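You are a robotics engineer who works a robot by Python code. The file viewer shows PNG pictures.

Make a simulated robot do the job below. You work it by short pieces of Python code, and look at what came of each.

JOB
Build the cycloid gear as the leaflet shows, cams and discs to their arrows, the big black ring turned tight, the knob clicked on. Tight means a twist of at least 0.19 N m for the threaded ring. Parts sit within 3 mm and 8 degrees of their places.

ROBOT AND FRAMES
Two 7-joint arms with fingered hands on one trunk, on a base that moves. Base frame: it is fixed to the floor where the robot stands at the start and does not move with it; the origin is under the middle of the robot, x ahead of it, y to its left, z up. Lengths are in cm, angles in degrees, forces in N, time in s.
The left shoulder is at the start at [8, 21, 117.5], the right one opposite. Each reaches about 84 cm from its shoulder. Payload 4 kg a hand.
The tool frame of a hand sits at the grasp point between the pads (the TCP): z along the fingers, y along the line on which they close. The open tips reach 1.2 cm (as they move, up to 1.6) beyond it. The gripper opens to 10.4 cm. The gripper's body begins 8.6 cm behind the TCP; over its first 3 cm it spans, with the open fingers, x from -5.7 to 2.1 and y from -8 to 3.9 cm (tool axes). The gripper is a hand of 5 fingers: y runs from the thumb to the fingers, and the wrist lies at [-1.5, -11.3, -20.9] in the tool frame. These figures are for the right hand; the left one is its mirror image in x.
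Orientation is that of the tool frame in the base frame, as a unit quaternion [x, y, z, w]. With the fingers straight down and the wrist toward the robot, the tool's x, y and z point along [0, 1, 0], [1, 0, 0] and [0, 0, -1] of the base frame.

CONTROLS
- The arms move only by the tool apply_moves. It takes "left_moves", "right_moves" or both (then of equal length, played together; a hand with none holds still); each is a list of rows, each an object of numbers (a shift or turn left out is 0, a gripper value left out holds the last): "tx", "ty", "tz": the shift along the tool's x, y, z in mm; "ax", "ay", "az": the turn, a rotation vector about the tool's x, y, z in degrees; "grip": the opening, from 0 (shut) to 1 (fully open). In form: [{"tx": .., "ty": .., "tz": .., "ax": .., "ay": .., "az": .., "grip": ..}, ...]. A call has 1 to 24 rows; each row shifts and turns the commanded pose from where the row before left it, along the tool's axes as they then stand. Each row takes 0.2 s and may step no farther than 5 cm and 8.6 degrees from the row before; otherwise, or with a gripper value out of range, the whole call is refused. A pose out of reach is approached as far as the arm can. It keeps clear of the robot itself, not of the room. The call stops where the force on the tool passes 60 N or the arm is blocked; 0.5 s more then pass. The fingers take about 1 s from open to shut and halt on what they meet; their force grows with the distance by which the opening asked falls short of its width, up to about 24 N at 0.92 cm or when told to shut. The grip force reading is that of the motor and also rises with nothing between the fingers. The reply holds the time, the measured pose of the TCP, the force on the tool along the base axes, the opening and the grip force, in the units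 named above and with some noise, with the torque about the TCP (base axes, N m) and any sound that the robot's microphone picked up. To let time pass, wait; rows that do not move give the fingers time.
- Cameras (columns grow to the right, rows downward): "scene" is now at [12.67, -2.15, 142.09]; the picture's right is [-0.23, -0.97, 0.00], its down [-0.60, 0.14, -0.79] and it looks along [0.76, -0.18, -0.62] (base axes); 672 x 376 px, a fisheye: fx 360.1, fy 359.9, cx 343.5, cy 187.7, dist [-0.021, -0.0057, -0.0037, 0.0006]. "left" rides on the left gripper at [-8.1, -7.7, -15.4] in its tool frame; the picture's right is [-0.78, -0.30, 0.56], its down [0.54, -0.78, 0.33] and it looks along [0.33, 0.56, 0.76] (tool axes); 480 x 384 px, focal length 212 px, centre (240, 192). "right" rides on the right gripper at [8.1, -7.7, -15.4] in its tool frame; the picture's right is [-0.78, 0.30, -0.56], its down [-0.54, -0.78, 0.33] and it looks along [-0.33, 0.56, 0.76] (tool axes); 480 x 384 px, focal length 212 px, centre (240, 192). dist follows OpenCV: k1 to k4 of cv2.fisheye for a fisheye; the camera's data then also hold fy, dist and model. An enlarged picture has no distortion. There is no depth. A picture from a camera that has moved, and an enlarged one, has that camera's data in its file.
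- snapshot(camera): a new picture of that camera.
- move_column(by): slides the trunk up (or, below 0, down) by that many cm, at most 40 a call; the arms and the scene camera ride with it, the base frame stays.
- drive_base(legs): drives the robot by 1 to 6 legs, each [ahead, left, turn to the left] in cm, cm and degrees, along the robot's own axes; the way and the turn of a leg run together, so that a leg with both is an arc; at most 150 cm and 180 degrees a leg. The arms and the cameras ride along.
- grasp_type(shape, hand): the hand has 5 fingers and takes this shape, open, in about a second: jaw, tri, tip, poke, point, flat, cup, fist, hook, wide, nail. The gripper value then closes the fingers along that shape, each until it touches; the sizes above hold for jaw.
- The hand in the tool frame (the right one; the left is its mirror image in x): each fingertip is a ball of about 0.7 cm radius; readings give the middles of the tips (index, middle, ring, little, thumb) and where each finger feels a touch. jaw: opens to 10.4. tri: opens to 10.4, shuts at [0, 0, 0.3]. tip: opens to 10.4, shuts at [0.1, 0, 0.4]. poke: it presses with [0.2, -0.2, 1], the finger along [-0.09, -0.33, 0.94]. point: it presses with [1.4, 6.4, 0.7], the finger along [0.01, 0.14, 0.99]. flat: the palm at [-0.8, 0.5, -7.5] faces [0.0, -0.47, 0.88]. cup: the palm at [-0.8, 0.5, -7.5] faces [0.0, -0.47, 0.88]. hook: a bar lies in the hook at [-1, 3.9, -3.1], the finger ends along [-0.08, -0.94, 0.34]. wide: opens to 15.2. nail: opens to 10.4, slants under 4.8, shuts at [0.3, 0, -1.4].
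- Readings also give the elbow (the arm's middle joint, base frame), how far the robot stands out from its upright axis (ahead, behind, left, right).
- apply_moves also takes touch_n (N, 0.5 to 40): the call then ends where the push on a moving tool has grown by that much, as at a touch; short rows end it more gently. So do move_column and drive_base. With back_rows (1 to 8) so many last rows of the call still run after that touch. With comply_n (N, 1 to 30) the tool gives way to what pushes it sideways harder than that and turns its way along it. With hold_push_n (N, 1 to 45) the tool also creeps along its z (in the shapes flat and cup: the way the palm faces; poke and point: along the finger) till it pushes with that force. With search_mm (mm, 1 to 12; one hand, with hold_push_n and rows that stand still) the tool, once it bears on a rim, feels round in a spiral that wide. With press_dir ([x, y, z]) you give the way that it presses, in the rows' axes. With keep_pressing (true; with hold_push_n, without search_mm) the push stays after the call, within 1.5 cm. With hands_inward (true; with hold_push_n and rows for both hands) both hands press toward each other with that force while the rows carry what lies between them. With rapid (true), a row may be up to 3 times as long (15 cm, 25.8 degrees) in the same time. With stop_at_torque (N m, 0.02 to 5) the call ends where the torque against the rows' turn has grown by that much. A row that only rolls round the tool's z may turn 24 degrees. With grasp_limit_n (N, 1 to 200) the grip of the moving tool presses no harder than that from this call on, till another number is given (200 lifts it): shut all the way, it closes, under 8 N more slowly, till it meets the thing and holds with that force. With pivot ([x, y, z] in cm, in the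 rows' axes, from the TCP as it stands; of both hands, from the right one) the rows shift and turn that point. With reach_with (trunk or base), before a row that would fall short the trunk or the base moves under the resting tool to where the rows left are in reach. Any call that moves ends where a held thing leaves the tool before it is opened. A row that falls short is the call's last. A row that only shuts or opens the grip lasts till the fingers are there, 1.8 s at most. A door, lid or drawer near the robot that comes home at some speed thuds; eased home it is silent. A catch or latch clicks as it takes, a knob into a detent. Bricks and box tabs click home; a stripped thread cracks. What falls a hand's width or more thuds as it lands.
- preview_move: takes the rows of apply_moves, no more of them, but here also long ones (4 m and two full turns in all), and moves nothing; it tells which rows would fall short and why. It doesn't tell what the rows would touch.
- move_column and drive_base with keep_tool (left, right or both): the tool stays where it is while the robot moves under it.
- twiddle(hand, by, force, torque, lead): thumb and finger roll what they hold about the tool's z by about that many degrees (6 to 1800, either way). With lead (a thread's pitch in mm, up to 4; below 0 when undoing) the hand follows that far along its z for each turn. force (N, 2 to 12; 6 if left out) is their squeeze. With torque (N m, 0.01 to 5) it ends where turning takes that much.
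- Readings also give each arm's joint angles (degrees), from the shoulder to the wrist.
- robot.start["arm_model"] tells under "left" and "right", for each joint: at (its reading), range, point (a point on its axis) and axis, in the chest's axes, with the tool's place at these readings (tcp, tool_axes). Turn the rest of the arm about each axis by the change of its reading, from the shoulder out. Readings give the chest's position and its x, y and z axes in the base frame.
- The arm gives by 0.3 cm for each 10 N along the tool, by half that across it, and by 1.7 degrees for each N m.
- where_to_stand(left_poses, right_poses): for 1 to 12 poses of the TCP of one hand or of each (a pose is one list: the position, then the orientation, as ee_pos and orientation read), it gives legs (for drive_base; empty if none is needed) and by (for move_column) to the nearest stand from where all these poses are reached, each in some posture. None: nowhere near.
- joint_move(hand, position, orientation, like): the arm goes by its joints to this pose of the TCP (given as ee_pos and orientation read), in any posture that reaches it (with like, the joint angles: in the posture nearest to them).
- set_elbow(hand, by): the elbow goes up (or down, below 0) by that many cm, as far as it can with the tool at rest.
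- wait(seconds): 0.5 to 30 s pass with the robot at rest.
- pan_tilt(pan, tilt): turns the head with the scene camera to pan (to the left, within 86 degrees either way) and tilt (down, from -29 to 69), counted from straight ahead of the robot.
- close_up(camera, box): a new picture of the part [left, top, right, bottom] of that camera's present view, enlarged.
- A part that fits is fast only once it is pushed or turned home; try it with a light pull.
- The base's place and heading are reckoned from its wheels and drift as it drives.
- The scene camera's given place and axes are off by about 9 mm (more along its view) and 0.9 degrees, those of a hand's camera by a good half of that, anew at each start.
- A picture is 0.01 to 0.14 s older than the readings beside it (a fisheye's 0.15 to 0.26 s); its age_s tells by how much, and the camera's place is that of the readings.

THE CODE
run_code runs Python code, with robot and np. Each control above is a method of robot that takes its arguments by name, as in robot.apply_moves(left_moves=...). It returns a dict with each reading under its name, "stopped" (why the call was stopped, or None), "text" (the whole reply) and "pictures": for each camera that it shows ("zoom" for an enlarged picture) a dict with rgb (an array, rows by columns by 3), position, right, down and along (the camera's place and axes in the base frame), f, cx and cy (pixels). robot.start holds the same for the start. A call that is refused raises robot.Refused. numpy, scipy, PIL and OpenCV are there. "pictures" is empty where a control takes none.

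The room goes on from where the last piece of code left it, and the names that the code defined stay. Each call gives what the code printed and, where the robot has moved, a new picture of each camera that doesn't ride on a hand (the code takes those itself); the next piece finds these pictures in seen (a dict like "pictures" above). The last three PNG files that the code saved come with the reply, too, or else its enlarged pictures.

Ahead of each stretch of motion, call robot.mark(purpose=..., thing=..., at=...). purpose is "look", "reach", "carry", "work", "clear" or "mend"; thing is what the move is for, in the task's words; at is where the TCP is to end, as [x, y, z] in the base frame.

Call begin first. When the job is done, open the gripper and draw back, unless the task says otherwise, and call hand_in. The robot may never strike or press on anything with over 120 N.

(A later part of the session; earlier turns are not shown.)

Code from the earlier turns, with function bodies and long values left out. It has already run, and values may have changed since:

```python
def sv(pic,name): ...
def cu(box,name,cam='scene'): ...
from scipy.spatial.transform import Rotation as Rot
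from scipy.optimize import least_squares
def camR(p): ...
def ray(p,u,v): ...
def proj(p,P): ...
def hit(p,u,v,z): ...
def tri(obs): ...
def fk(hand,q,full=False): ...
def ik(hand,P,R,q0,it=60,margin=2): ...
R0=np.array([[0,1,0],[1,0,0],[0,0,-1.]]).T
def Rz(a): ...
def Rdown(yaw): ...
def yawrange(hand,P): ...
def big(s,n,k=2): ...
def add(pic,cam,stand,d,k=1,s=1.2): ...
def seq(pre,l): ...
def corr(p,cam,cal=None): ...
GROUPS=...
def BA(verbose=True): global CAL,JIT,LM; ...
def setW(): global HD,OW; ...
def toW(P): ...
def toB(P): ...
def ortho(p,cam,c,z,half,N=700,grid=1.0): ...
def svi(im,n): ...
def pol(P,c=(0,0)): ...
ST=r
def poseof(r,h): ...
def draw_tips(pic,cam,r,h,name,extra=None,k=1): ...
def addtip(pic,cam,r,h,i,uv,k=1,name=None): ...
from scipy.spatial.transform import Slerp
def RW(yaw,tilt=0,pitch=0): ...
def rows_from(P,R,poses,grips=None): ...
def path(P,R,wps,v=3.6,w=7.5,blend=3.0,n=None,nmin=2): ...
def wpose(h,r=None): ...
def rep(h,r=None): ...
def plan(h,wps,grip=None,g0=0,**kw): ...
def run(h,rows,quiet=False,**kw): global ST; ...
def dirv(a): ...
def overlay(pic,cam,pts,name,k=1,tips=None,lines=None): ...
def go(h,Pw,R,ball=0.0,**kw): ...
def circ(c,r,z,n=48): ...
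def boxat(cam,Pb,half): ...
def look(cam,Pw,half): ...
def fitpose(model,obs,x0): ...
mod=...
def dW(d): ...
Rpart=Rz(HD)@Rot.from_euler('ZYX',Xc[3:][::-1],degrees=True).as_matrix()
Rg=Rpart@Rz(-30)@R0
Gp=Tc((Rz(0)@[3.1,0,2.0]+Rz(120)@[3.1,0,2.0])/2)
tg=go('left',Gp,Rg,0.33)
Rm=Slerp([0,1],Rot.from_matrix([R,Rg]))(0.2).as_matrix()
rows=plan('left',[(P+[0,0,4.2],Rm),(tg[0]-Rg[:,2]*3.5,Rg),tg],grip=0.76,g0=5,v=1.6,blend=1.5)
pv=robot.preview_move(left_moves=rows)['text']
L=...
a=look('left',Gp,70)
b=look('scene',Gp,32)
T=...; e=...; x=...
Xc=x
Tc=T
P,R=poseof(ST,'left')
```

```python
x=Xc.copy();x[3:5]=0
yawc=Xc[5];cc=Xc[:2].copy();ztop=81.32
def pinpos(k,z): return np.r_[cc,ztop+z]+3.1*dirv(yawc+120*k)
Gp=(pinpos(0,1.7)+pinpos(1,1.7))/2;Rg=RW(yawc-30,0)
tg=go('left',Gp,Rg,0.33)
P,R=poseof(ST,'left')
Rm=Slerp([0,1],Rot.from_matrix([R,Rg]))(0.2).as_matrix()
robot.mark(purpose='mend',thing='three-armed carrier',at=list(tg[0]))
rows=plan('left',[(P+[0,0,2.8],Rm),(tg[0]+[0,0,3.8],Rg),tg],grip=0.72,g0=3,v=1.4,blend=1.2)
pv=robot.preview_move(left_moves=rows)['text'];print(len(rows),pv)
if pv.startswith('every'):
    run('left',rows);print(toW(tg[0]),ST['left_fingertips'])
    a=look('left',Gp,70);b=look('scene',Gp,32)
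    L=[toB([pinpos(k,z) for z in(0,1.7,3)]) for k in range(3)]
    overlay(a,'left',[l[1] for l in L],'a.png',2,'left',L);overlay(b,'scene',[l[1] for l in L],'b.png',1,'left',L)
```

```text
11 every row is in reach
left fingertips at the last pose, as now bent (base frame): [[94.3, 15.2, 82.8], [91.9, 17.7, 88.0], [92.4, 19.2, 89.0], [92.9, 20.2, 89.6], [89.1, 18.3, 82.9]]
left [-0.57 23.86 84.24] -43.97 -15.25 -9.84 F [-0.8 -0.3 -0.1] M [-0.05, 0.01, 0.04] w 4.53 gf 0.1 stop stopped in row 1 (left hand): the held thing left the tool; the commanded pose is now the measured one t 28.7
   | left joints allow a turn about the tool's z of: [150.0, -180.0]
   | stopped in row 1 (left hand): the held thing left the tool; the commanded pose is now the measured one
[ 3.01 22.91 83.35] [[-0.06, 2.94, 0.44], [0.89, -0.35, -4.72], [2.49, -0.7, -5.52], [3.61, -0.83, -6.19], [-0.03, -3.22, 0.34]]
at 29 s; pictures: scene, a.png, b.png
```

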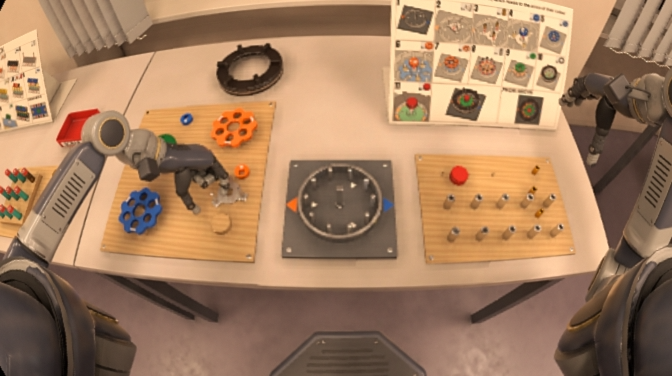

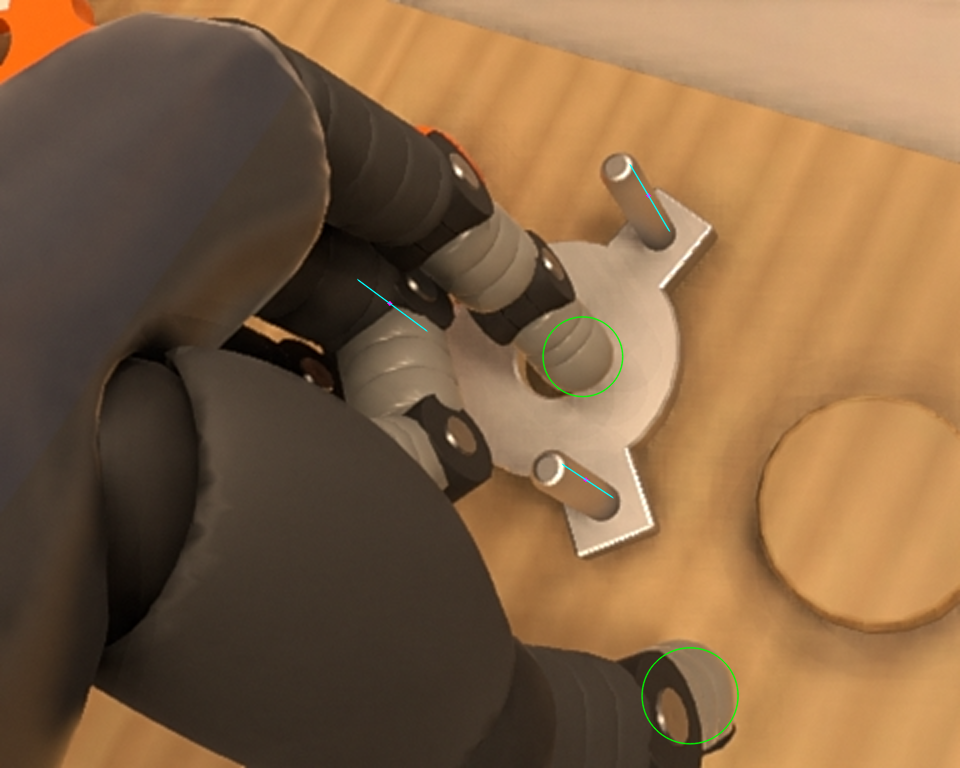

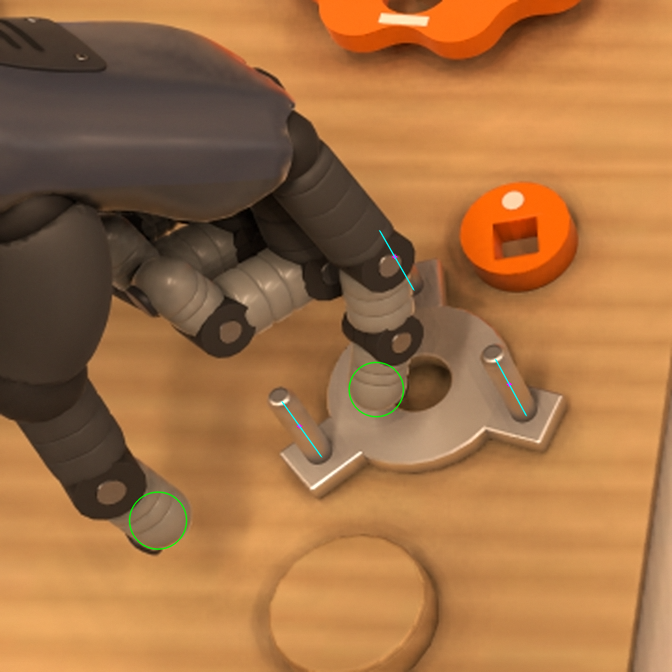

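```python
P,R=poseof(ST,'left')
rows=plan('left',[(P+[0,0,2.8],Rm),(tg[0]+[0,0,3.8],Rg),tg],grip=0.72,g0=3,v=1.4,blend=1.2)
run('left',rows);print(toW(tg[0]),ST['left_fingertips'])
a=look('left',Gp,60);b=look('scene',Gp,32)
overlay(a,'left',[l[1] for l in L],'a.png',2,'left',L);overlay(b,'scene',[l[1] for l in L],'b.png',1,'left',L)
```

```text
left [ 2.99 22.84 83.42] -16.93 0.01 -0.26 F [-0.3  0.3 -0.1] M [-0.02, 0.02, 0.0] w 7.89 gf 0.1 stop None t 31.3
   | left joints allow a turn about the tool's z of: [200.0, -80.0]
[ 3.01 22.91 83.35] [[0.03, 4.34, 0.34], [0.89, -0.35, -4.72], [2.49, -0.7, -5.52], [3.61, -0.83, -6.19], [0.03, -4.58, 0.25]]
at 31 s; pictures: scene, a.png, b.png
```

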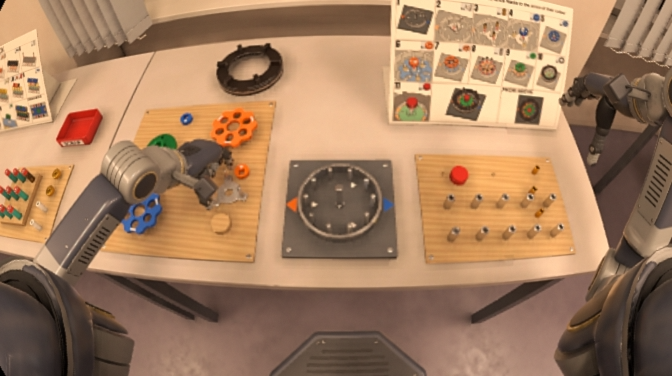

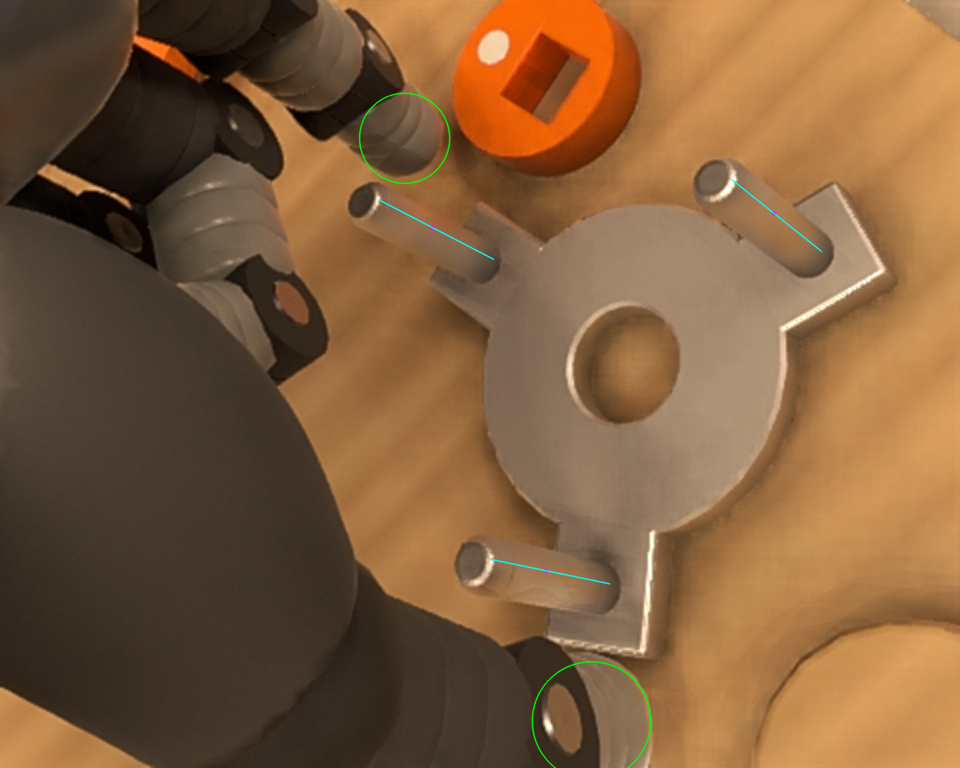

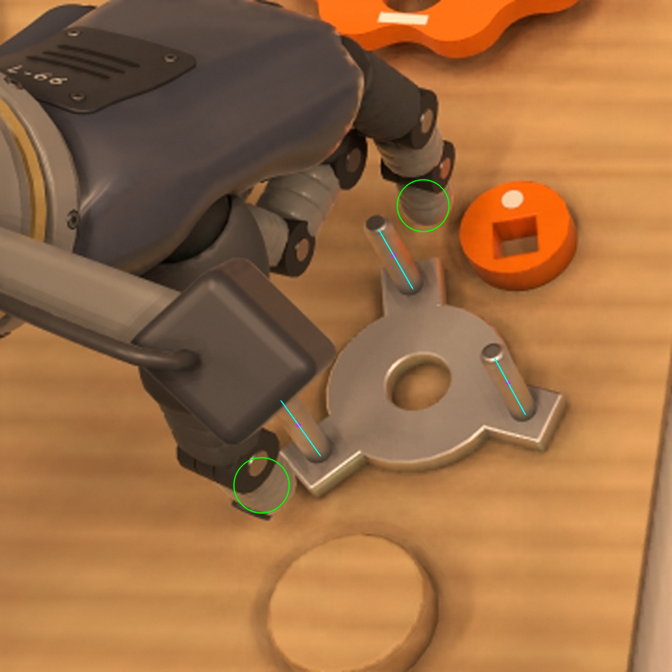

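```python
def inT(h,Pw):
    P,R=poseof(ST,h);return (toB(Pw)-P)@R
qa,qb=corr(a,'left'),corr(b,'scene')
for nm,ua,ub in(('p0',(365,203),(375,222)),('p2',(713,180),(492,352)),('hole',(624,362),(419,381)),('e2a',(883,270),(541,444)),('e2b',(836,184),(563,396)),('e1b',(645,654),(315,491))):
    X,e=tri([(qa,ua[0]/2,ua[1]/2),(qb,*ub)]);print(nm,toW(X),e,inT('left',toW(X)))
for zt in (84.45,84.55):
  print(zt,[inT('left',toW(hit(qa,u/2,v/2,zt))) for u,v in((365,203),(473,564),(713,180))])
```

```text
p0 [ 6.05 22.44 83.96] [0.01, 0.01] [ 0.51  3.04 -0.56]
p2 [ 1.98 18.63 84.12] [0.01, 0.01] [-4.32  0.25 -0.7 ]
hole [ 2.98 21.69 80.76] [0.02, 0.02] [-1.1   0.34  2.66]
e2a [ 1.08 18.09 80.8 ] [0.01, 0.01] [-5.1  -0.43  2.63]
e2b [ 2.43 17.66 80.96] [0.01, 0.01] [-5.12  0.98  2.46]
e1b [-0.33 23.98 80.73] [0.09, 0.09] [ 0.12 -3.49  2.71]
84.45 [array([ 0.24,  2.68, -1.04]), array([ 0.24, -2.68, -1.02]), array([-4.4 ,  0.07, -1.03])]
84.55 [array([ 0.19,  2.6 , -1.14]), array([ 0.18, -2.72, -1.12]), array([-4.42,  0.01, -1.13])]
at 31 s; pictures: none, as the robot has not moved
```

```python
full=robot.snapshot(camera='left')['pictures']['left'];big(full,'a.png')
add(a,'left',1,dict(odot=(493,47),n0=(365,203),n1=(473,564),n2=(713,180),nh=(624,362),ne2a=(883,270),ne2b=(836,184),ne1b=(645,654)),k=2,s=2)
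add(b,'scene',1,dict(odot=(512,199),n0=(375,222),n2=(492,352),nh=(419,381),ne2a=(541,444),ne2b=(563,396),ne1b=(315,491)),s=1.5)
GROUPS+= [['n0','n1','n2'],['nh','ne2a','ne2b','ne1b']]
for n,v in(('n0',pinpos(0,3)),('n1',pinpos(1,3)),('n2',pinpos(2,3))):LM[n]=toB(v)
addtip(a,'left',ST,'left',0,(398,133),2);addtip(b,'scene',ST,'left',0,(424,200))
pts=np.array(list(LM.values()));overlay(full,'left',pts,'a.png',2,'left')
```

```text
at 31 s; pictures: a.png
```

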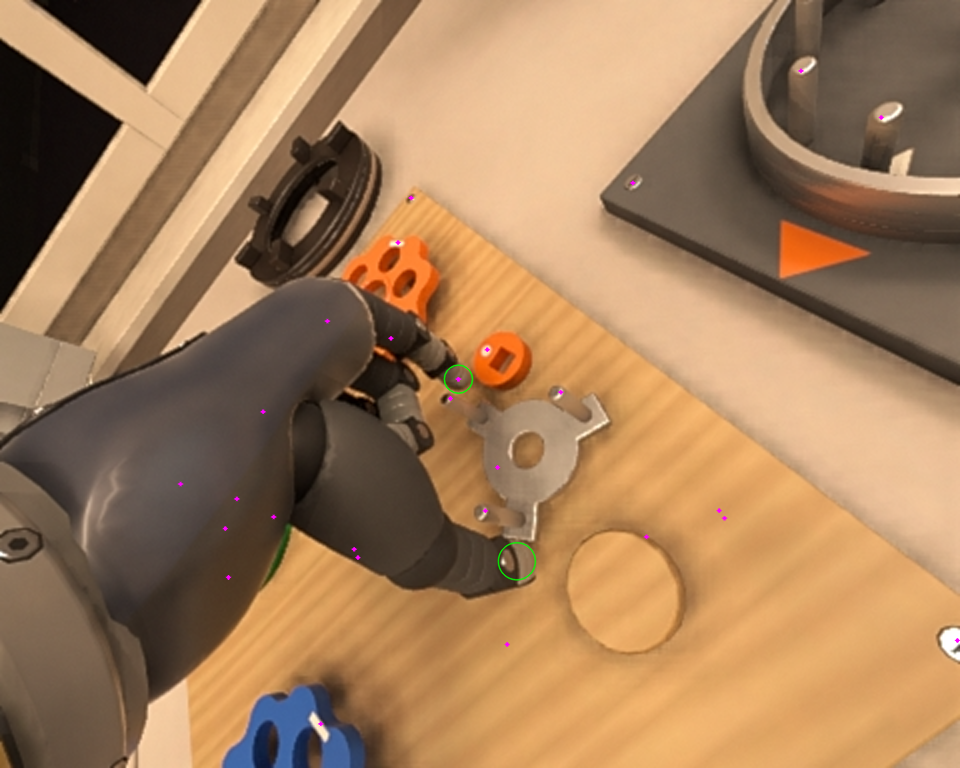

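```python
add(full,'left',1,dict(Pfl=(633,183),pin9=(803,66),pin8=(888,112),Lfr=(410,199),om1=(397,244),bm1=(320,726),Lnr=(955,644)),k=2,s=1.5)
sd=BA();setW();print(OW,HD,LM['Lnr'],sd['Lnr'],LM['Pnl'],LM['pin0'],LM['shaft'])
for n in('n0','n1','n2','nh','ne2a'):print(n,toW(LM[n]),inT('left',toW(LM[n])),sd[n])
```

```text
rms 0.3894434424606253 drift [-0.03 -0.08  0.1 ]
scene [ 0.05 -0.05 -0.73  0.12 -0.24  1.15] [0.13 0.12 0.09 0.1  0.1  0.09]
left [ 0.09  0.43  0.42 -0.   -0.13 -0.79] [0.06 0.07 0.08 0.11 0.1  0.1 ]
right [-0.01  0.13  0.22 -0.6   0.07  0.22] [0.15 0.15 0.14 0.17 0.19 0.15]
[82.66 -4.58  0.  ] -15.024779444058286 [77.24 13.5  80.81] [0.05 0.05 0.11] [76.54  6.09 81.59] [88.42 -4.28 84.89] [82.63 -4.57 87.74]
n0 [ 5.84 22.26 84.31] [ 0.27  2.78 -0.91] [0.15 0.05 0.19]
n1 [ 0.66 23.82 84.31] [ 0.26 -2.64 -0.88] [0.11 0.07 0.19]
n2 [ 1.94 18.56 84.31] [-4.41  0.12 -0.9 ] [0.11 0.04 0.19]
nh [ 2.88 21.55 81.09] [-1.27  0.16  2.33] [0.1  0.05 0.18]
ne2a [ 1.04 18.02 81.09] [-5.19 -0.57  2.33] [0.09 0.04 0.18]
at 31 s; pictures: none, as the robot has not moved
```

```python
run('left',[dict(tx=2.0,ty=1.0,grip=0.66),dict()],quiet=True)
run('left',[dict(grip=0.45)],grasp_limit_n=4);print(ST['left_fingertips'])
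a=look('left',Gp,60);b=look('scene',Gp,32)
L=[toB([toW(LM[n]),toW(LM[n])-[0,0,3]]) for n in('n0','n1','n2')]
overlay(a,'left',None,'a.png',2,'left',L);overlay(b,'scene',None,'b.png',1,'left',L)
```

```text
left [ 3.29 22.97 83.32] -16.92 -0.14 -0.21 F [ 0.1 -0.5 -0.5] M [0.0, 0.02, 0.01] w 5.79 gf 3.3 stop None t 33.3
   | left_mean force: [0.17, -0.06, 0.07]
   | left_touch: [[0.08, 2.93, 0.41], -, -, -, [-0.16, -3.2, 0.22]]
   | right_mean force: [-0.32, -0.16, -0.04]
   | left joints allow a turn about the tool's z of: [190.0, -80.0]
[[-0.02, 3.37, 0.4], [0.92, -0.39, -5.21], [2.41, -0.8, -6.04], [3.61, -0.77, -6.59], [0.0, -3.84, 0.33]]
at 33 s; pictures: scene, a.png, b.png
```

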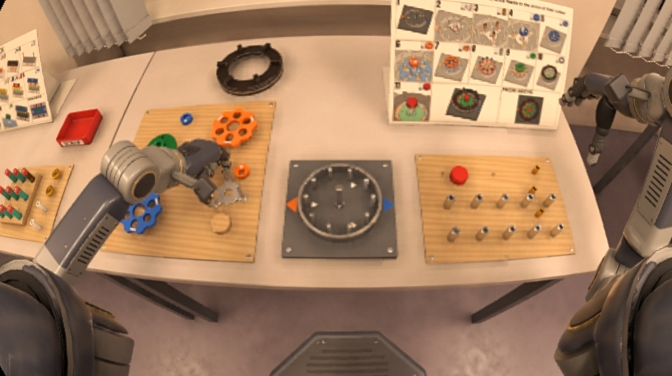

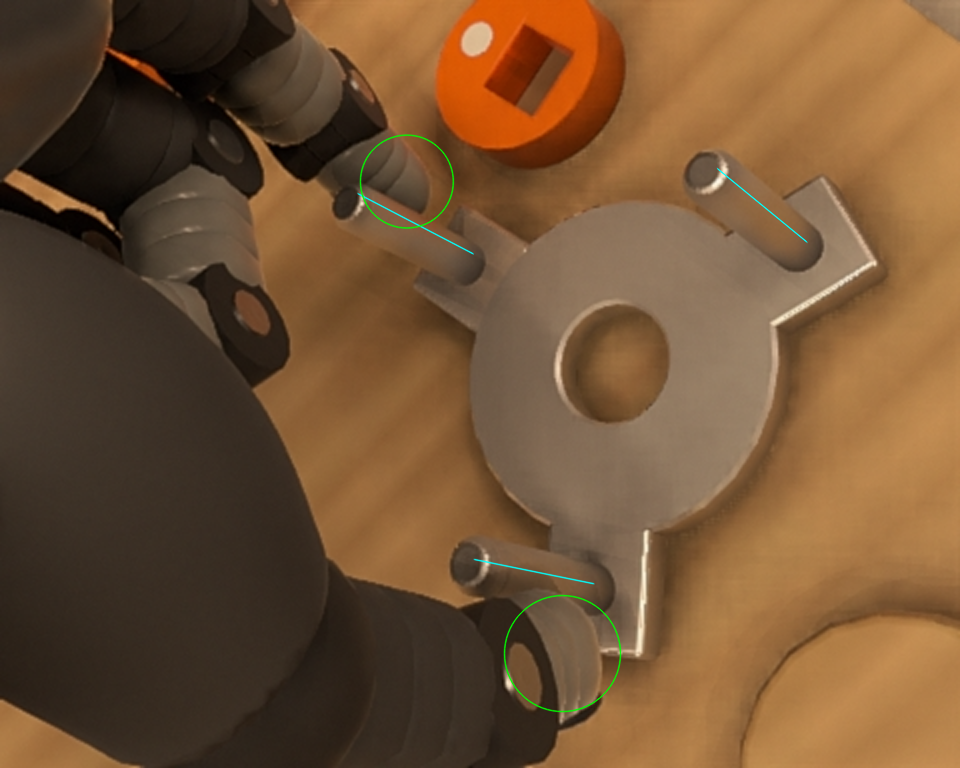

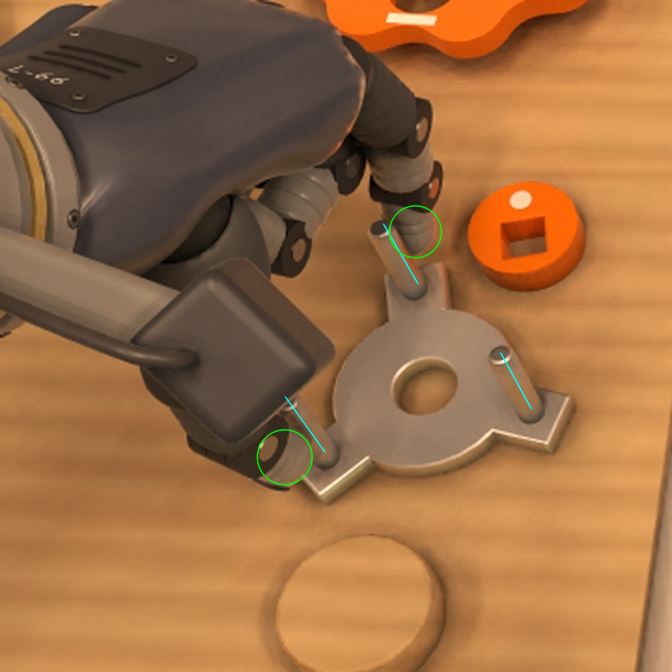

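```python
robot.mark(purpose='carry',thing='three-armed carrier',at=list(toB([1.3,0.8,84])))
P,R=poseof(ST,'left')
run('left',plan('left',[(P+[0,0,2.0],R)],n=4));print(ST['left_fingertips'])
a=look('left',Gp+[0,0,2],60);b=look('scene',Gp+[0,0,2],32)
L2=[l+[0,0,2] for l in L]
overlay(a,'left',None,'a.png',2,'left',L2);overlay(b,'scene',None,'b.png',1,'left',L2)
```

```text
left [ 3.11 23.05 85.13] -16.92 -0.14 -0.21 F [ 0.7  0.7 -0.7] M [0.0, 0.02, -0.01] w 4.72 gf 0.1 stop stopped in row 4 (left hand): the held thing left the tool; the commanded pose is now the measured one t 34.7
   | left joints allow a turn about the tool's z of: [200.0, -70.0]
   | stopped in row 4 (left hand): the held thing left the tool; the commanded pose is now the measured one
[[0.03, 3.0, 0.42], [0.89, -0.41, -4.73], [2.54, -0.52, -5.75], [3.66, -0.75, -6.29], [0.01, -3.11, 0.3]]
at 35 s; pictures: scene, a.png, b.png
```

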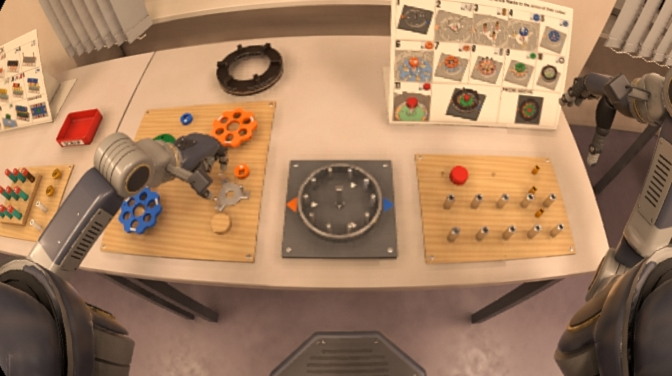

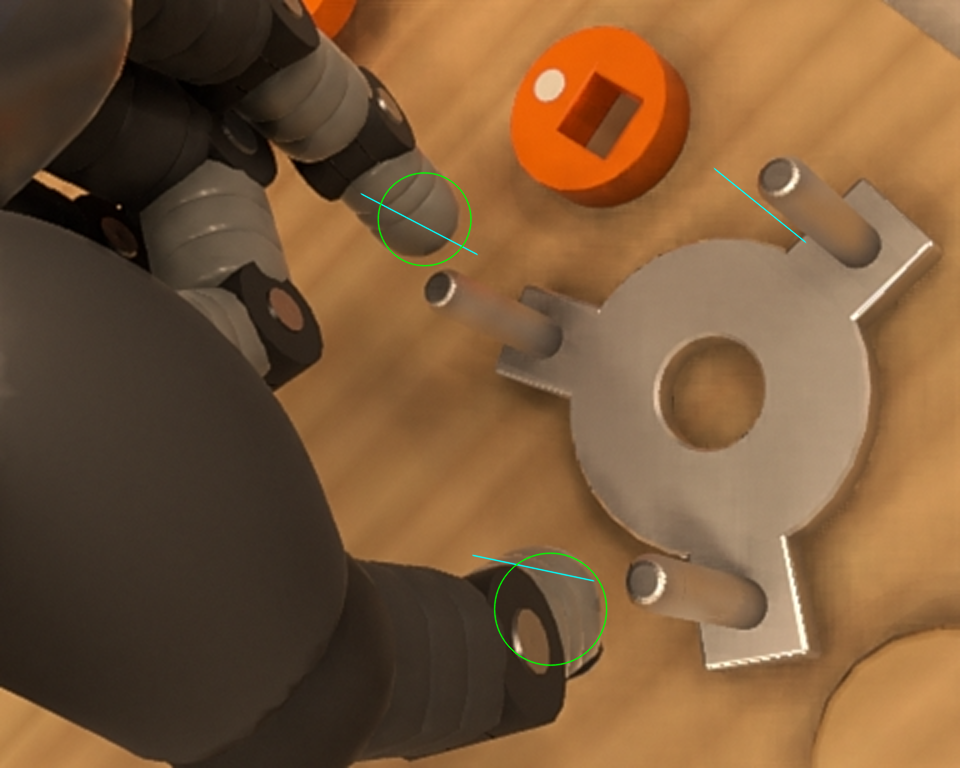

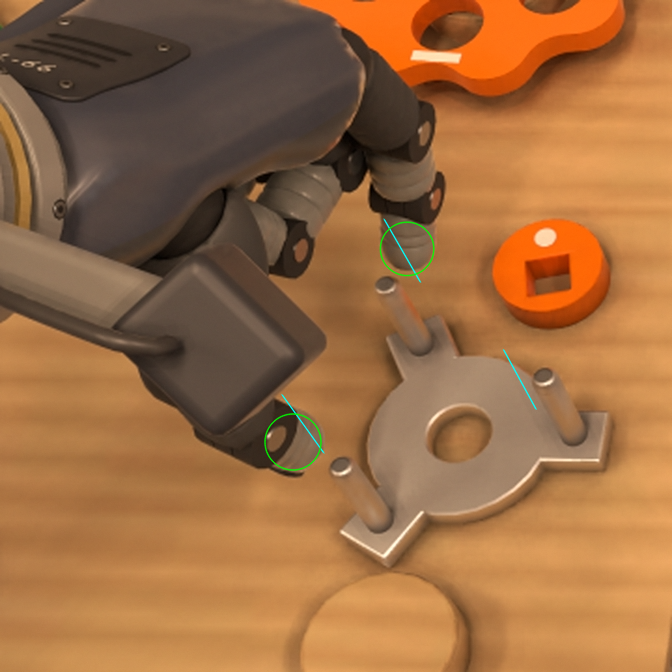

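```python
P,R=poseof(ST,'left')
robot.mark(purpose='mend',thing='three-armed carrier',at=list(P+[0,0,2]))
run('left',plan('left',[(P+[0,0,2.0],R)],n=3),quiet=True)
ST=robot.grasp_type(shape='tri',hand='left');rep('left');print(ST['left_fingertips'])
a=look('left',Gp+[-1,0,2],85);b=look('scene',Gp+[0,0,2],40)
overlay(a,'left',None,'a.png',2,'left');overlay(b,'scene',None,'b.png',1,'left')
```

```text
left [ 3.13 23.21 87.18] -16.92 0.01 -0.26 F [-0.7  0.4  0.2] M [0.0, 0.04, 0.0] w 9.42 gf 0.1 stop None t 36.6
[[-0.82, 5.53, 0.39], [0.9, 5.15, 0.51], [2.54, -0.72, -5.66], [3.65, -0.8, -6.24], [-0.1, -5.58, 0.31]]
at 37 s; pictures: scene, a.png, b.png
```

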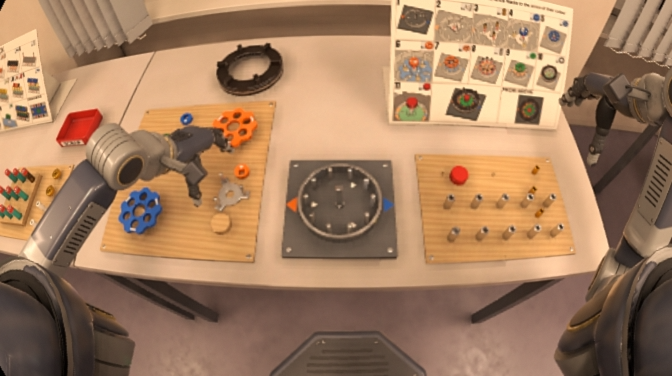

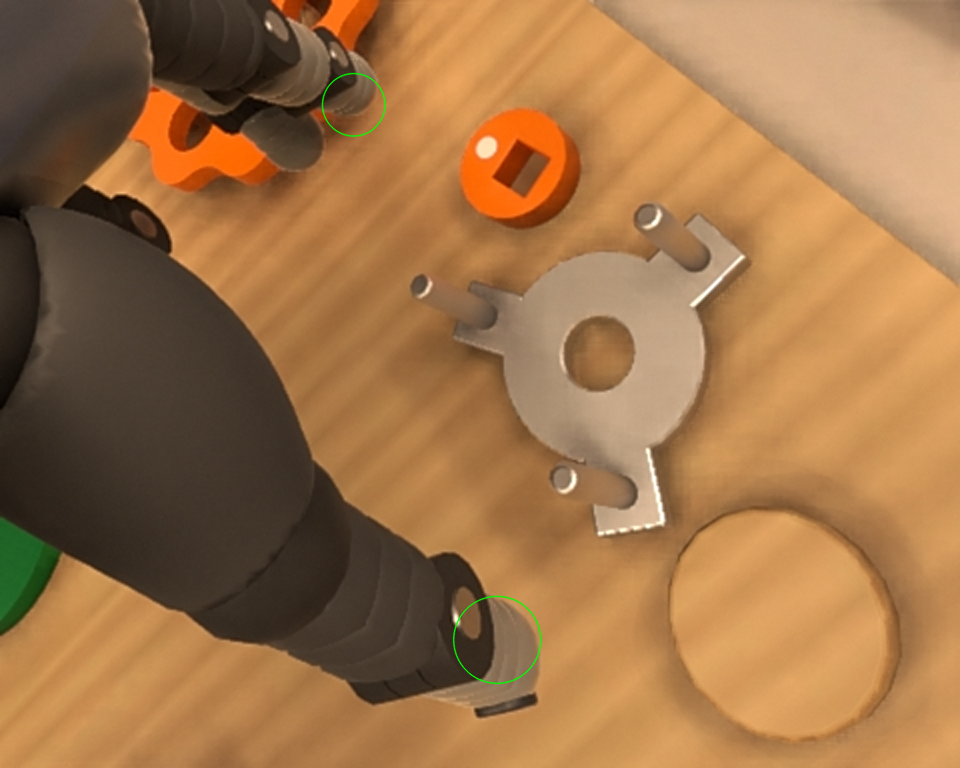

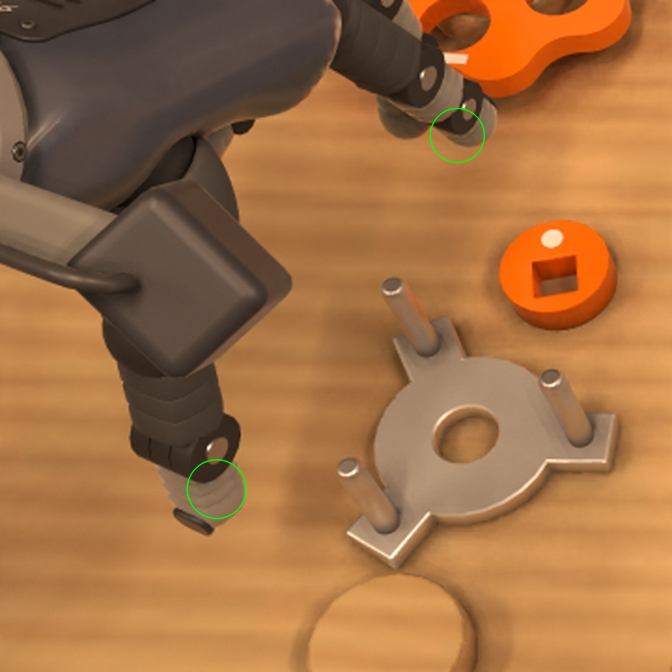

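```python
def fitlevel(model,obs,x0,fixz=None):
    """x=[u,v,z,yaw] of a level part"""
    qs=[corr(o[0],o[1]) for o in obs]
    def T(x,p): return Rz(x[3])@np.array(p,float)+x[:3]
    def res(x):
        r=[(proj(q,toB(T(x,model[o[2]])))[0]-o[3:5])*np.linalg.norm(toB(x[:3])-q['position'])/q['f'] for q,o in zip(qs,obs)]
        if fixz is not None:r.append([(x[2]-fixz)*5])
        return np.concatenate(r)
    s=least_squares(res,np.array(x0,float));return s.x,np.sqrt((s.fun**2).mean())
for k in range(3):mod['p%d'%k]=Rz(120*k)@[3.1,0,3.15]
ob=[(a,'left','p0',421/2,287/2),(a,'left','p1',564/2,480/2),(a,'left','p2',650/2,216/2),(a,'left','c',599/2,354/2),(a,'left','e1b',663/2,524/2),(a,'left','e1a',598/2,534/2),(a,'left','e2a',745/2,258/2),(a,'left','e2b',698/2,215/2)]
ob2=[(b,'scene','p0',392,286),(b,'scene','p1',348,467),(b,'scene','p2',551,377),(b,'scene','c',466,435),(b,'scene','e1b',392,560),(b,'scene','e1a',349,532),(b,'scene','e2a',609,460)]
print(fitlevel(mod,ob,[3,21,81.3,25]),fitlevel(mod,ob2,[3,21,81.3,25],81.3));Xc,e=fitlevel(mod,ob+ob2,[3,21,81.3,25],81.3);print(Xc,e)
psi=Xc[3]+120-180;Rg=RW(psi,3)
Gp=np.r_[Xc[:2],81.5]-0.72*dirv(psi)
P,R=poseof(ST,'left')
tg=go('left',Gp,Rg,0.4);pl=go('left',np.r_[-0.72*dirv(30)[:2],82.3],RW(30,3),0.4)
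print(robot.preview_move(left_moves=rows_from(P,R,[tg,(tg[0]+[0,0,9],Rg),(pl[0]+[0,0,8],pl[1]),pl]))['text'])
```

```text
(array([ 2.33, 21.29, 81.4 , 28.68]), np.float64(0.022881405053939412)) (array([ 2.32, 21.18, 81.3 , 29.13]), np.float64(0.040073791108693683))
[ 2.36 21.25 81.3  28.92] 0.06056376341603509
every row is in reach
left fingertips at the last pose, as now bent (base frame): [[87.9, -4.3, 82.4], [87.4, -2.6, 82.4], [80.7, -3.0, 88.5], [80.4, -2.0, 89.1], [76.2, -6.5, 82.7]]
at 39 s; pictures: scene
```

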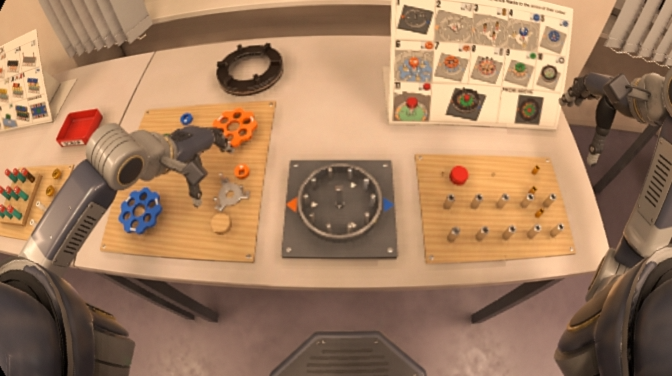

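```python
psi=Xc[3]-180;Rg=RW(psi,3)
Gp=np.r_[Xc[:2],81.5]-0.72*dirv(psi)
P,R=poseof(ST,'left')
tg=go('left',Gp,Rg,0.4)
for pz in(-210,):
    pl=go('left',np.r_[-0.72*dirv(pz)[:2],82.3],RW(pz,3),0.4)
    print(robot.preview_move(left_moves=rows_from(P,R,[(tg[0]+[0,0,5.5],Rg),tg,(tg[0]+[0,0,9],Rg),(pl[0]+[0,0,8],pl[1]),pl]))['text'])
```

```text
every row is in reach
left fingertips at the last pose, as now bent (base frame): [[79.7, -0.5, 82.4], [78.4, -1.7, 82.4], [82.1, -7.3, 88.5], [81.4, -8.1, 89.1], [87.4, -9.5, 82.7]]
at 41 s; pictures: scene
```

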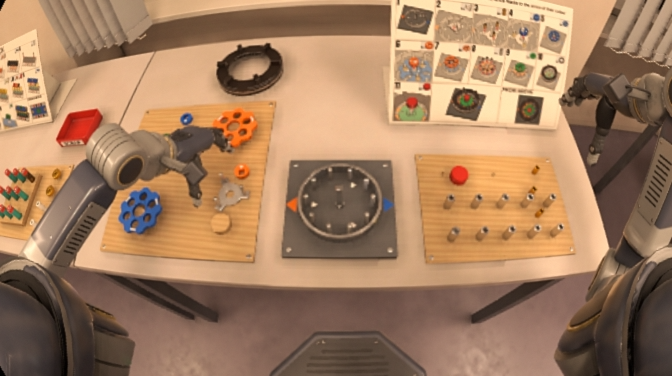

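```python
robot.mark(purpose='mend',thing='three-armed carrier',at=list(tg[0]))
rows=plan('left',[(tg[0]+[0,0,4.6],Rg),(tg[0]+[0,0,0.35],Rg)],grip=0.76,v=1.6,w=7.8,blend=0.6);print(len(rows))
run('left',rows);print(toW(tg[0]),ST['left_fingertips'],ST['left_joint angles'])
a=look('left',Gp,70);b=look('scene',Gp,32)
def carL(X,z=0): 
    T=lambda p:toB(Rz(X[3])@np.array(p,float)+X[:3]+[0,0,z])
    return [circ(X[:2],2.4,X[2]+z)]+[np.array([T(Rz(120*k)@p) for p in([2.3,-.7,0],[3.8,-.7,0],[3.8,.7,0],[2.3,.7,0])]) for k in range(3)]+[np.array([T(Rz(120*k)@p) for p in([3.1,0,0],[3.1,0,3.15])]) for k in range(3)]
def ov2(a,b,h,L,idx=(0,1,4)):
    for pic,cam,n,k in((a,h,'a.png',2),(b,'scene','b.png',1)):
        P,R=poseof(ST,h);q=corr(pic,cam);C=[]
        for i in idx:
            X=P+R@np.array(ST[h+'_fingertips'][i]);d=X-q['position'];d/=np.linalg.norm(d);e1=np.cross(d,[0,0,1]);e1/=np.linalg.norm(e1);e2=np.cross(d,e1)
            C.append(np.array([X+0.7*(np.cos(t)*e1+np.sin(t)*e2) for t in np.linspace(0,2*np.pi,25)]))
        overlay(pic,cam,None,n,k,None,list(L)+C)
ov2(a,b,'left',carL(Xc))
```

```text
22
left [ 2.91 21.53 82.35] -150.92 3.01 0.13 F [ 0.3 -0.2  0.7] M [-0.01, -0.02, 0.01] w 8.01 gf 0.1 stop None t 46.1
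   | left joints allow a turn about the tool's z of: [60.0, -220.0]
[ 2.98 21.62 81.9 ] [[-0.94, 4.51, 0.42], [0.95, 4.76, 0.4], [2.4, -0.71, -5.49], [3.65, -0.8, -6.24], [-0.08, -4.7, 0.35]] [42.4, 71.3, -92.4, 66.1, 104.8, -100.9, -127.6]
at 46 s; pictures: scene, a.png, b.png
```

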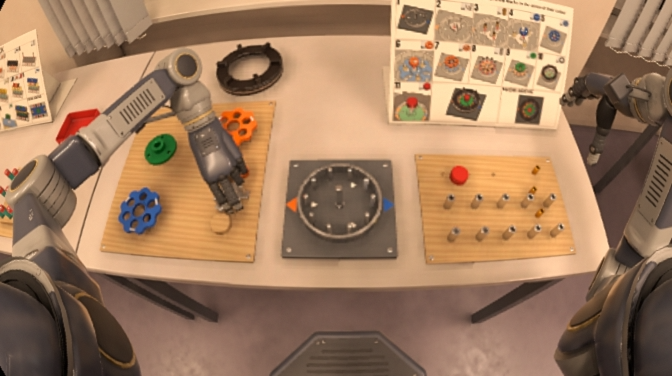

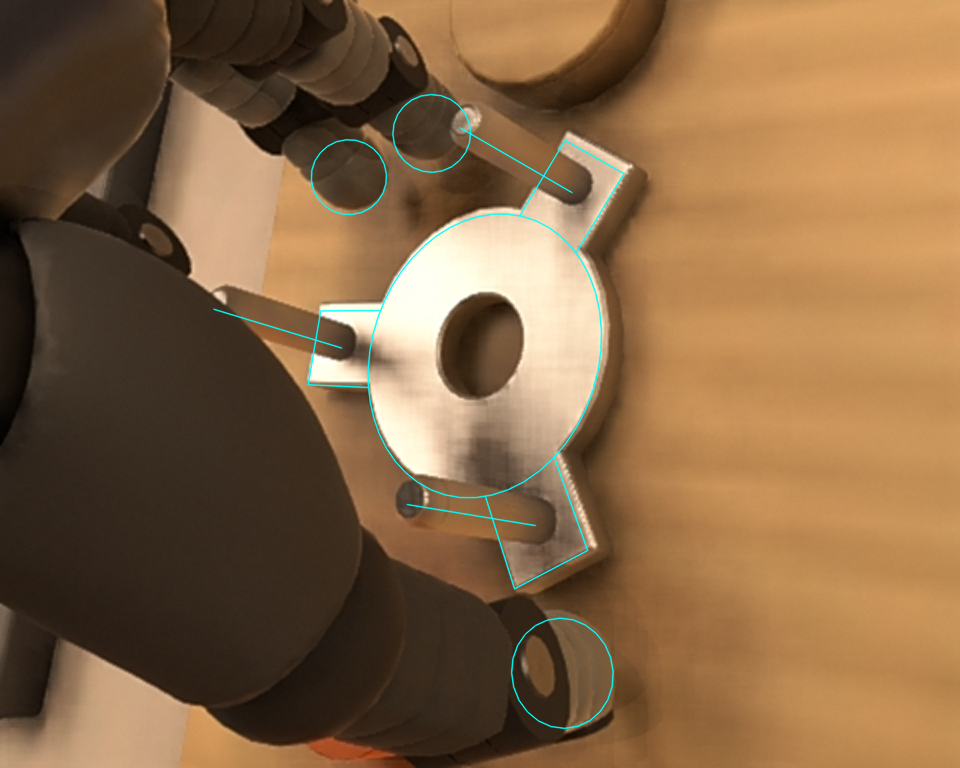

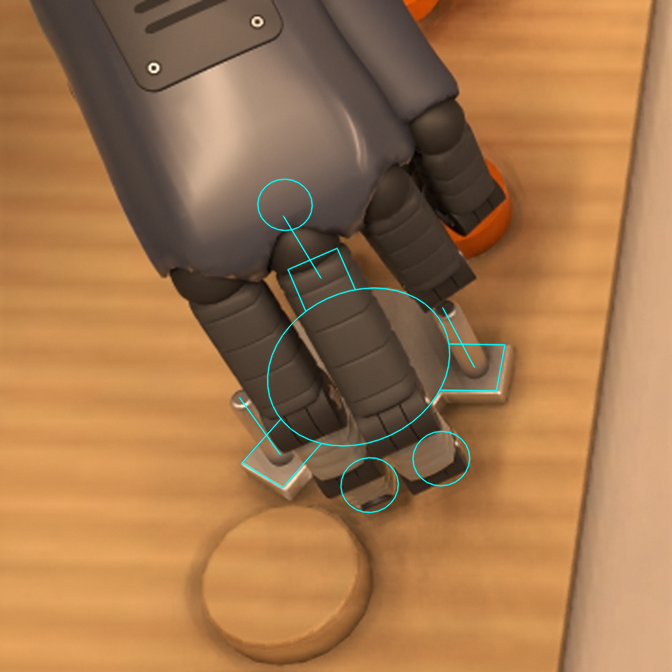

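```python
P,R=poseof(ST,'left')
d=np.r_[(tg[0]-P)[:2],0]+R@np.array([-0.05,0.05,0])
run('left',rows_from(P,R,[(P+d+[0,0,-.15*k],R) for k in range(1,7)]),touch_n=1.5);print(ST['left_fingertips'])
```

```text
left [ 3.04 21.49 81.74] -150.92 3.01 0.13 F [-0.3  0.1  0.6] M [-0.03, 0.01, -0.01] w 8.01 gf 0.0 stop stopped in row 6 (left hand): the force on the tool changed by as much as was asked; the commanded pose now lies on the row's line, as far along as the tool got t 47.7
   | left joints allow a turn about the tool's z of: [60.0, -220.0]
   | stopped in row 6 (left hand): the force on the tool changed by as much as was asked; the commanded pose now lies on the row's line, as far along as the tool got
[[-0.86, 4.71, 0.42], [0.95, 4.76, 0.4], [2.4, -0.71, -5.49], [3.65, -0.8, -6.24], [-0.08, -4.7, 0.35]]
at 48 s; pictures: scene
```

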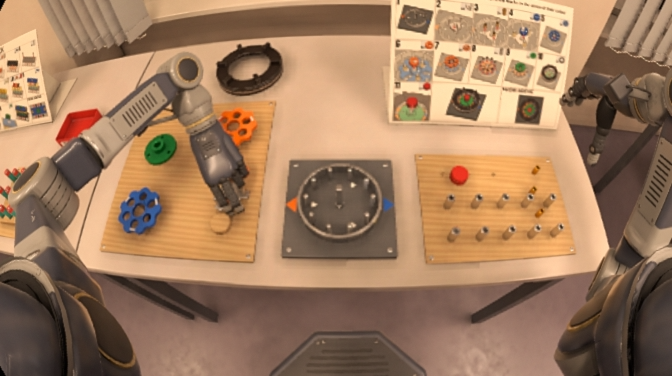

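```python
run('left',[dict(grip=0.45)],grasp_limit_n=7.5);print(ST['left_fingertips'])
a=look('left',Gp,70);b=look('scene',Gp,32);ov2(a,b,'left',carL(Xc))
```

```text
left [ 2.98 21.63 81.89] -150.92 3.1 0.06 F [-0.3  1.2  3.5] M [0.0, -0.03, -0.01] w 5.48 gf 4.6 stop None t 49.0
   | left_mean force: [-0.1, 0.26, 1.53]
   | left_touch: [[-0.65, 3.01, 0.65], [0.79, 2.91, 0.62], -, -, [0.03, -3.28, 0.73]]
   | right_mean force: [0.02, 0.0, -0.12]
   | left joints allow a turn about the tool's z of: [60.0, -220.0]
[[-0.94, 3.38, 0.44], [0.95, 3.31, 0.31], [2.51, -0.71, -6.08], [3.6, -0.79, -6.46], [-0.06, -3.69, 0.26]]
at 49 s; pictures: scene, a.png, b.png
```

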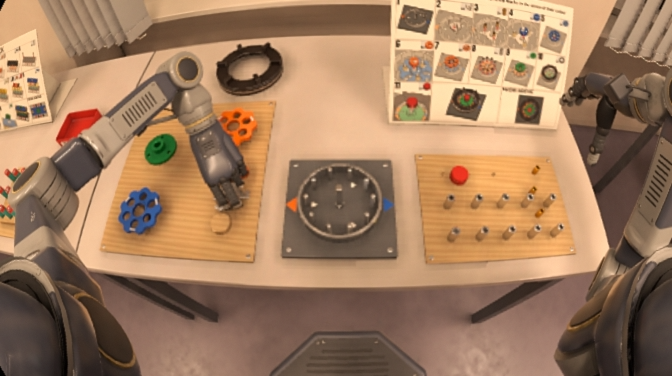

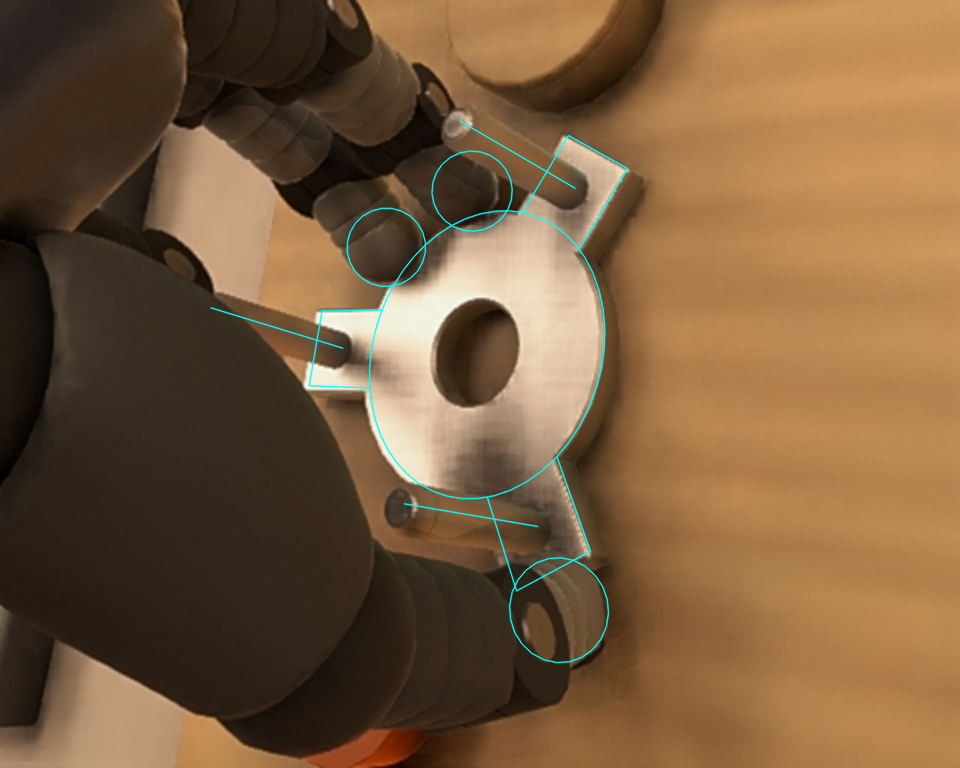

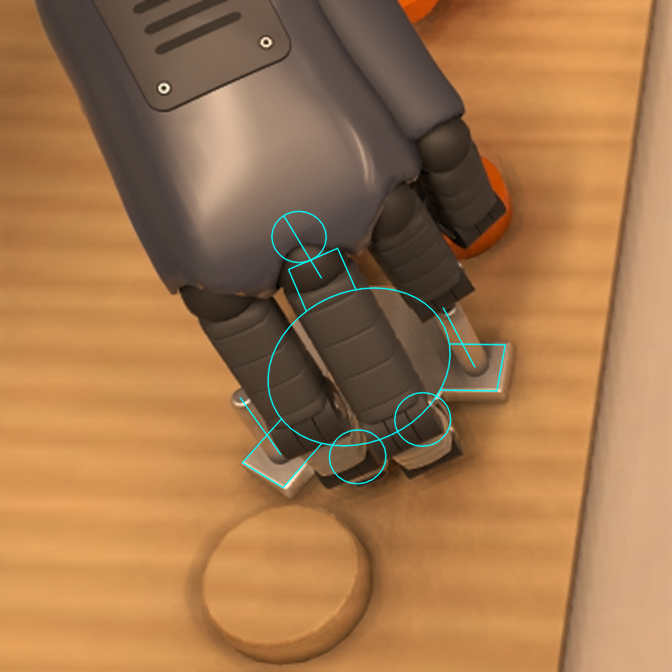

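```python
robot.mark(purpose='carry',thing='three-armed carrier',at=list(toB([0.6,-0.4,82.7])))
P,R=poseof(ST,'left')
run('left',rows_from(P,R,[(P+[0,0,z],R) for z in(.2,.5,.9,1.2,1.2,1.2,1.2)]));print(ST['left_fingertips'])
a=look('left',Gp+[0,0,1],70);b=look('scene',Gp+[0,0,1],32);ov2(a,b,'left',carL(Xc,1.1))
```

```text
left [ 2.97 21.49 82.94] -150.92 3.1 0.06 F [ 0.6 -0.1  0.2] M [-0.01, 0.02, -0.04] w 4.58 gf 0.1 stop stopped in row 5 (left hand): the held thing left the tool; the commanded pose is now the measured one t 50.5
   | left joints allow a turn about the tool's z of: [60.0, -220.0]
   | stopped in row 5 (left hand): the held thing left the tool; the commanded pose is now the measured one
[[-0.98, 3.0, 0.45], [0.91, 3.01, 0.38], [2.47, -0.56, -5.94], [3.7, -0.76, -6.37], [0.03, -3.15, 0.32]]
at 50 s; pictures: scene, a.png, b.png
```

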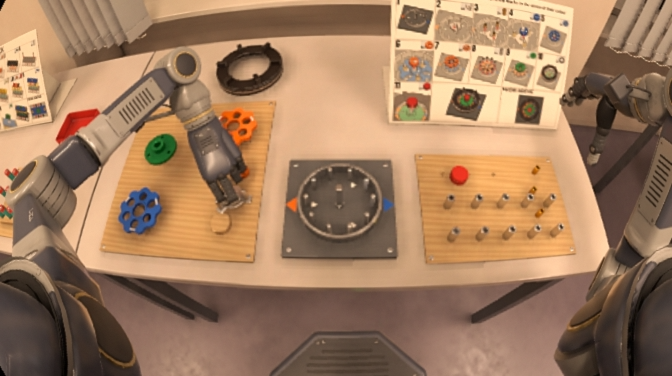

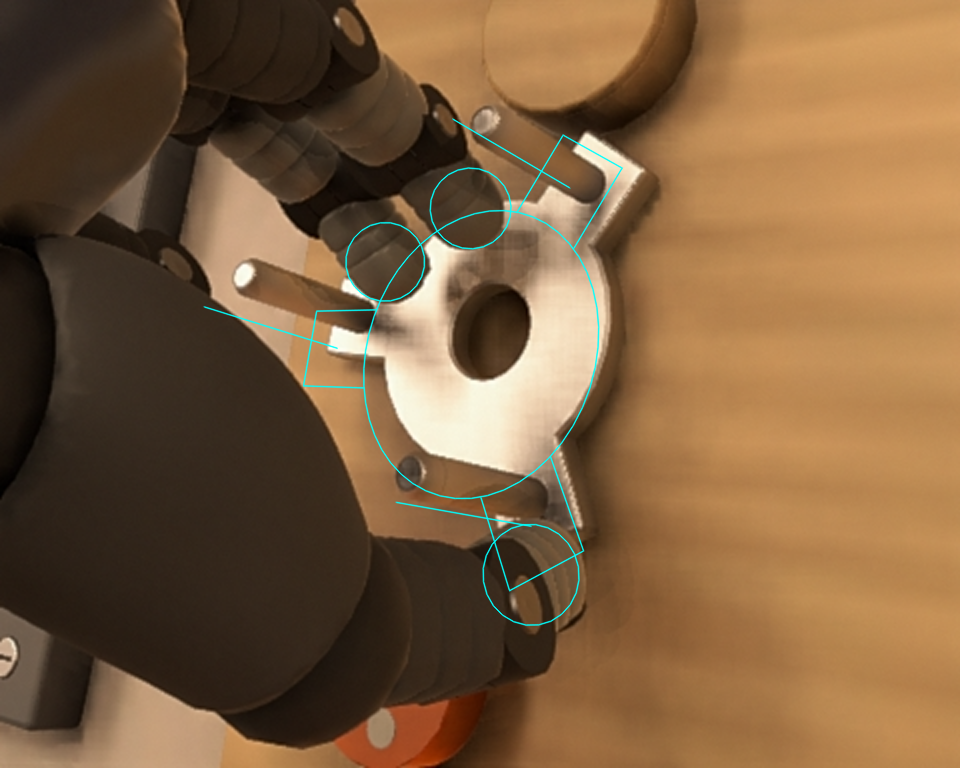

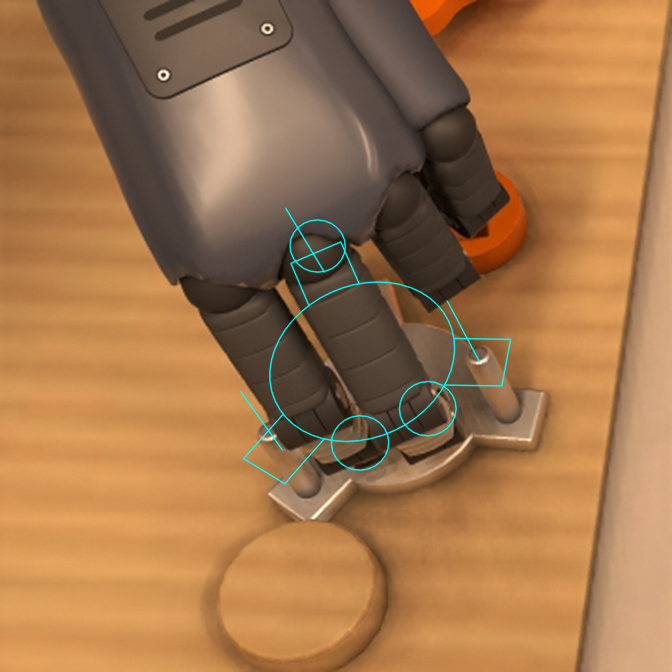

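```python
P,R=poseof(ST,'left')
robot.mark(purpose='mend',thing='three-armed carrier',at=list(P+[0,0,4]))
run('left',plan('left',[(P+[0,0,4.0],R)],grip=0.6,n=4),quiet=True)
ST=robot.grasp_type(shape='nail',hand='left');rep('left');print(ST['left_fingertips'])
a=look('left',Gp+[-1,0,2],85);b=look('scene',Gp+[0,0,2],40)
ov2(a,b,'left',[],idx=(0,4))
```

```text
left [ 3.06 21.56 86.74] -150.92 3.1 0.06 F [ 0.   0.3 -0.6] M [0.01, -0.02, 0.02] w 9.1 gf 0.0 stop None t 52.6
[[0.02, 5.83, 0.25], [0.88, -0.36, -4.62], [2.47, -0.7, -5.43], [3.62, -0.89, -6.14], [-0.01, -5.82, 0.22]]
at 53 s; pictures: scene, a.png, b.png
```

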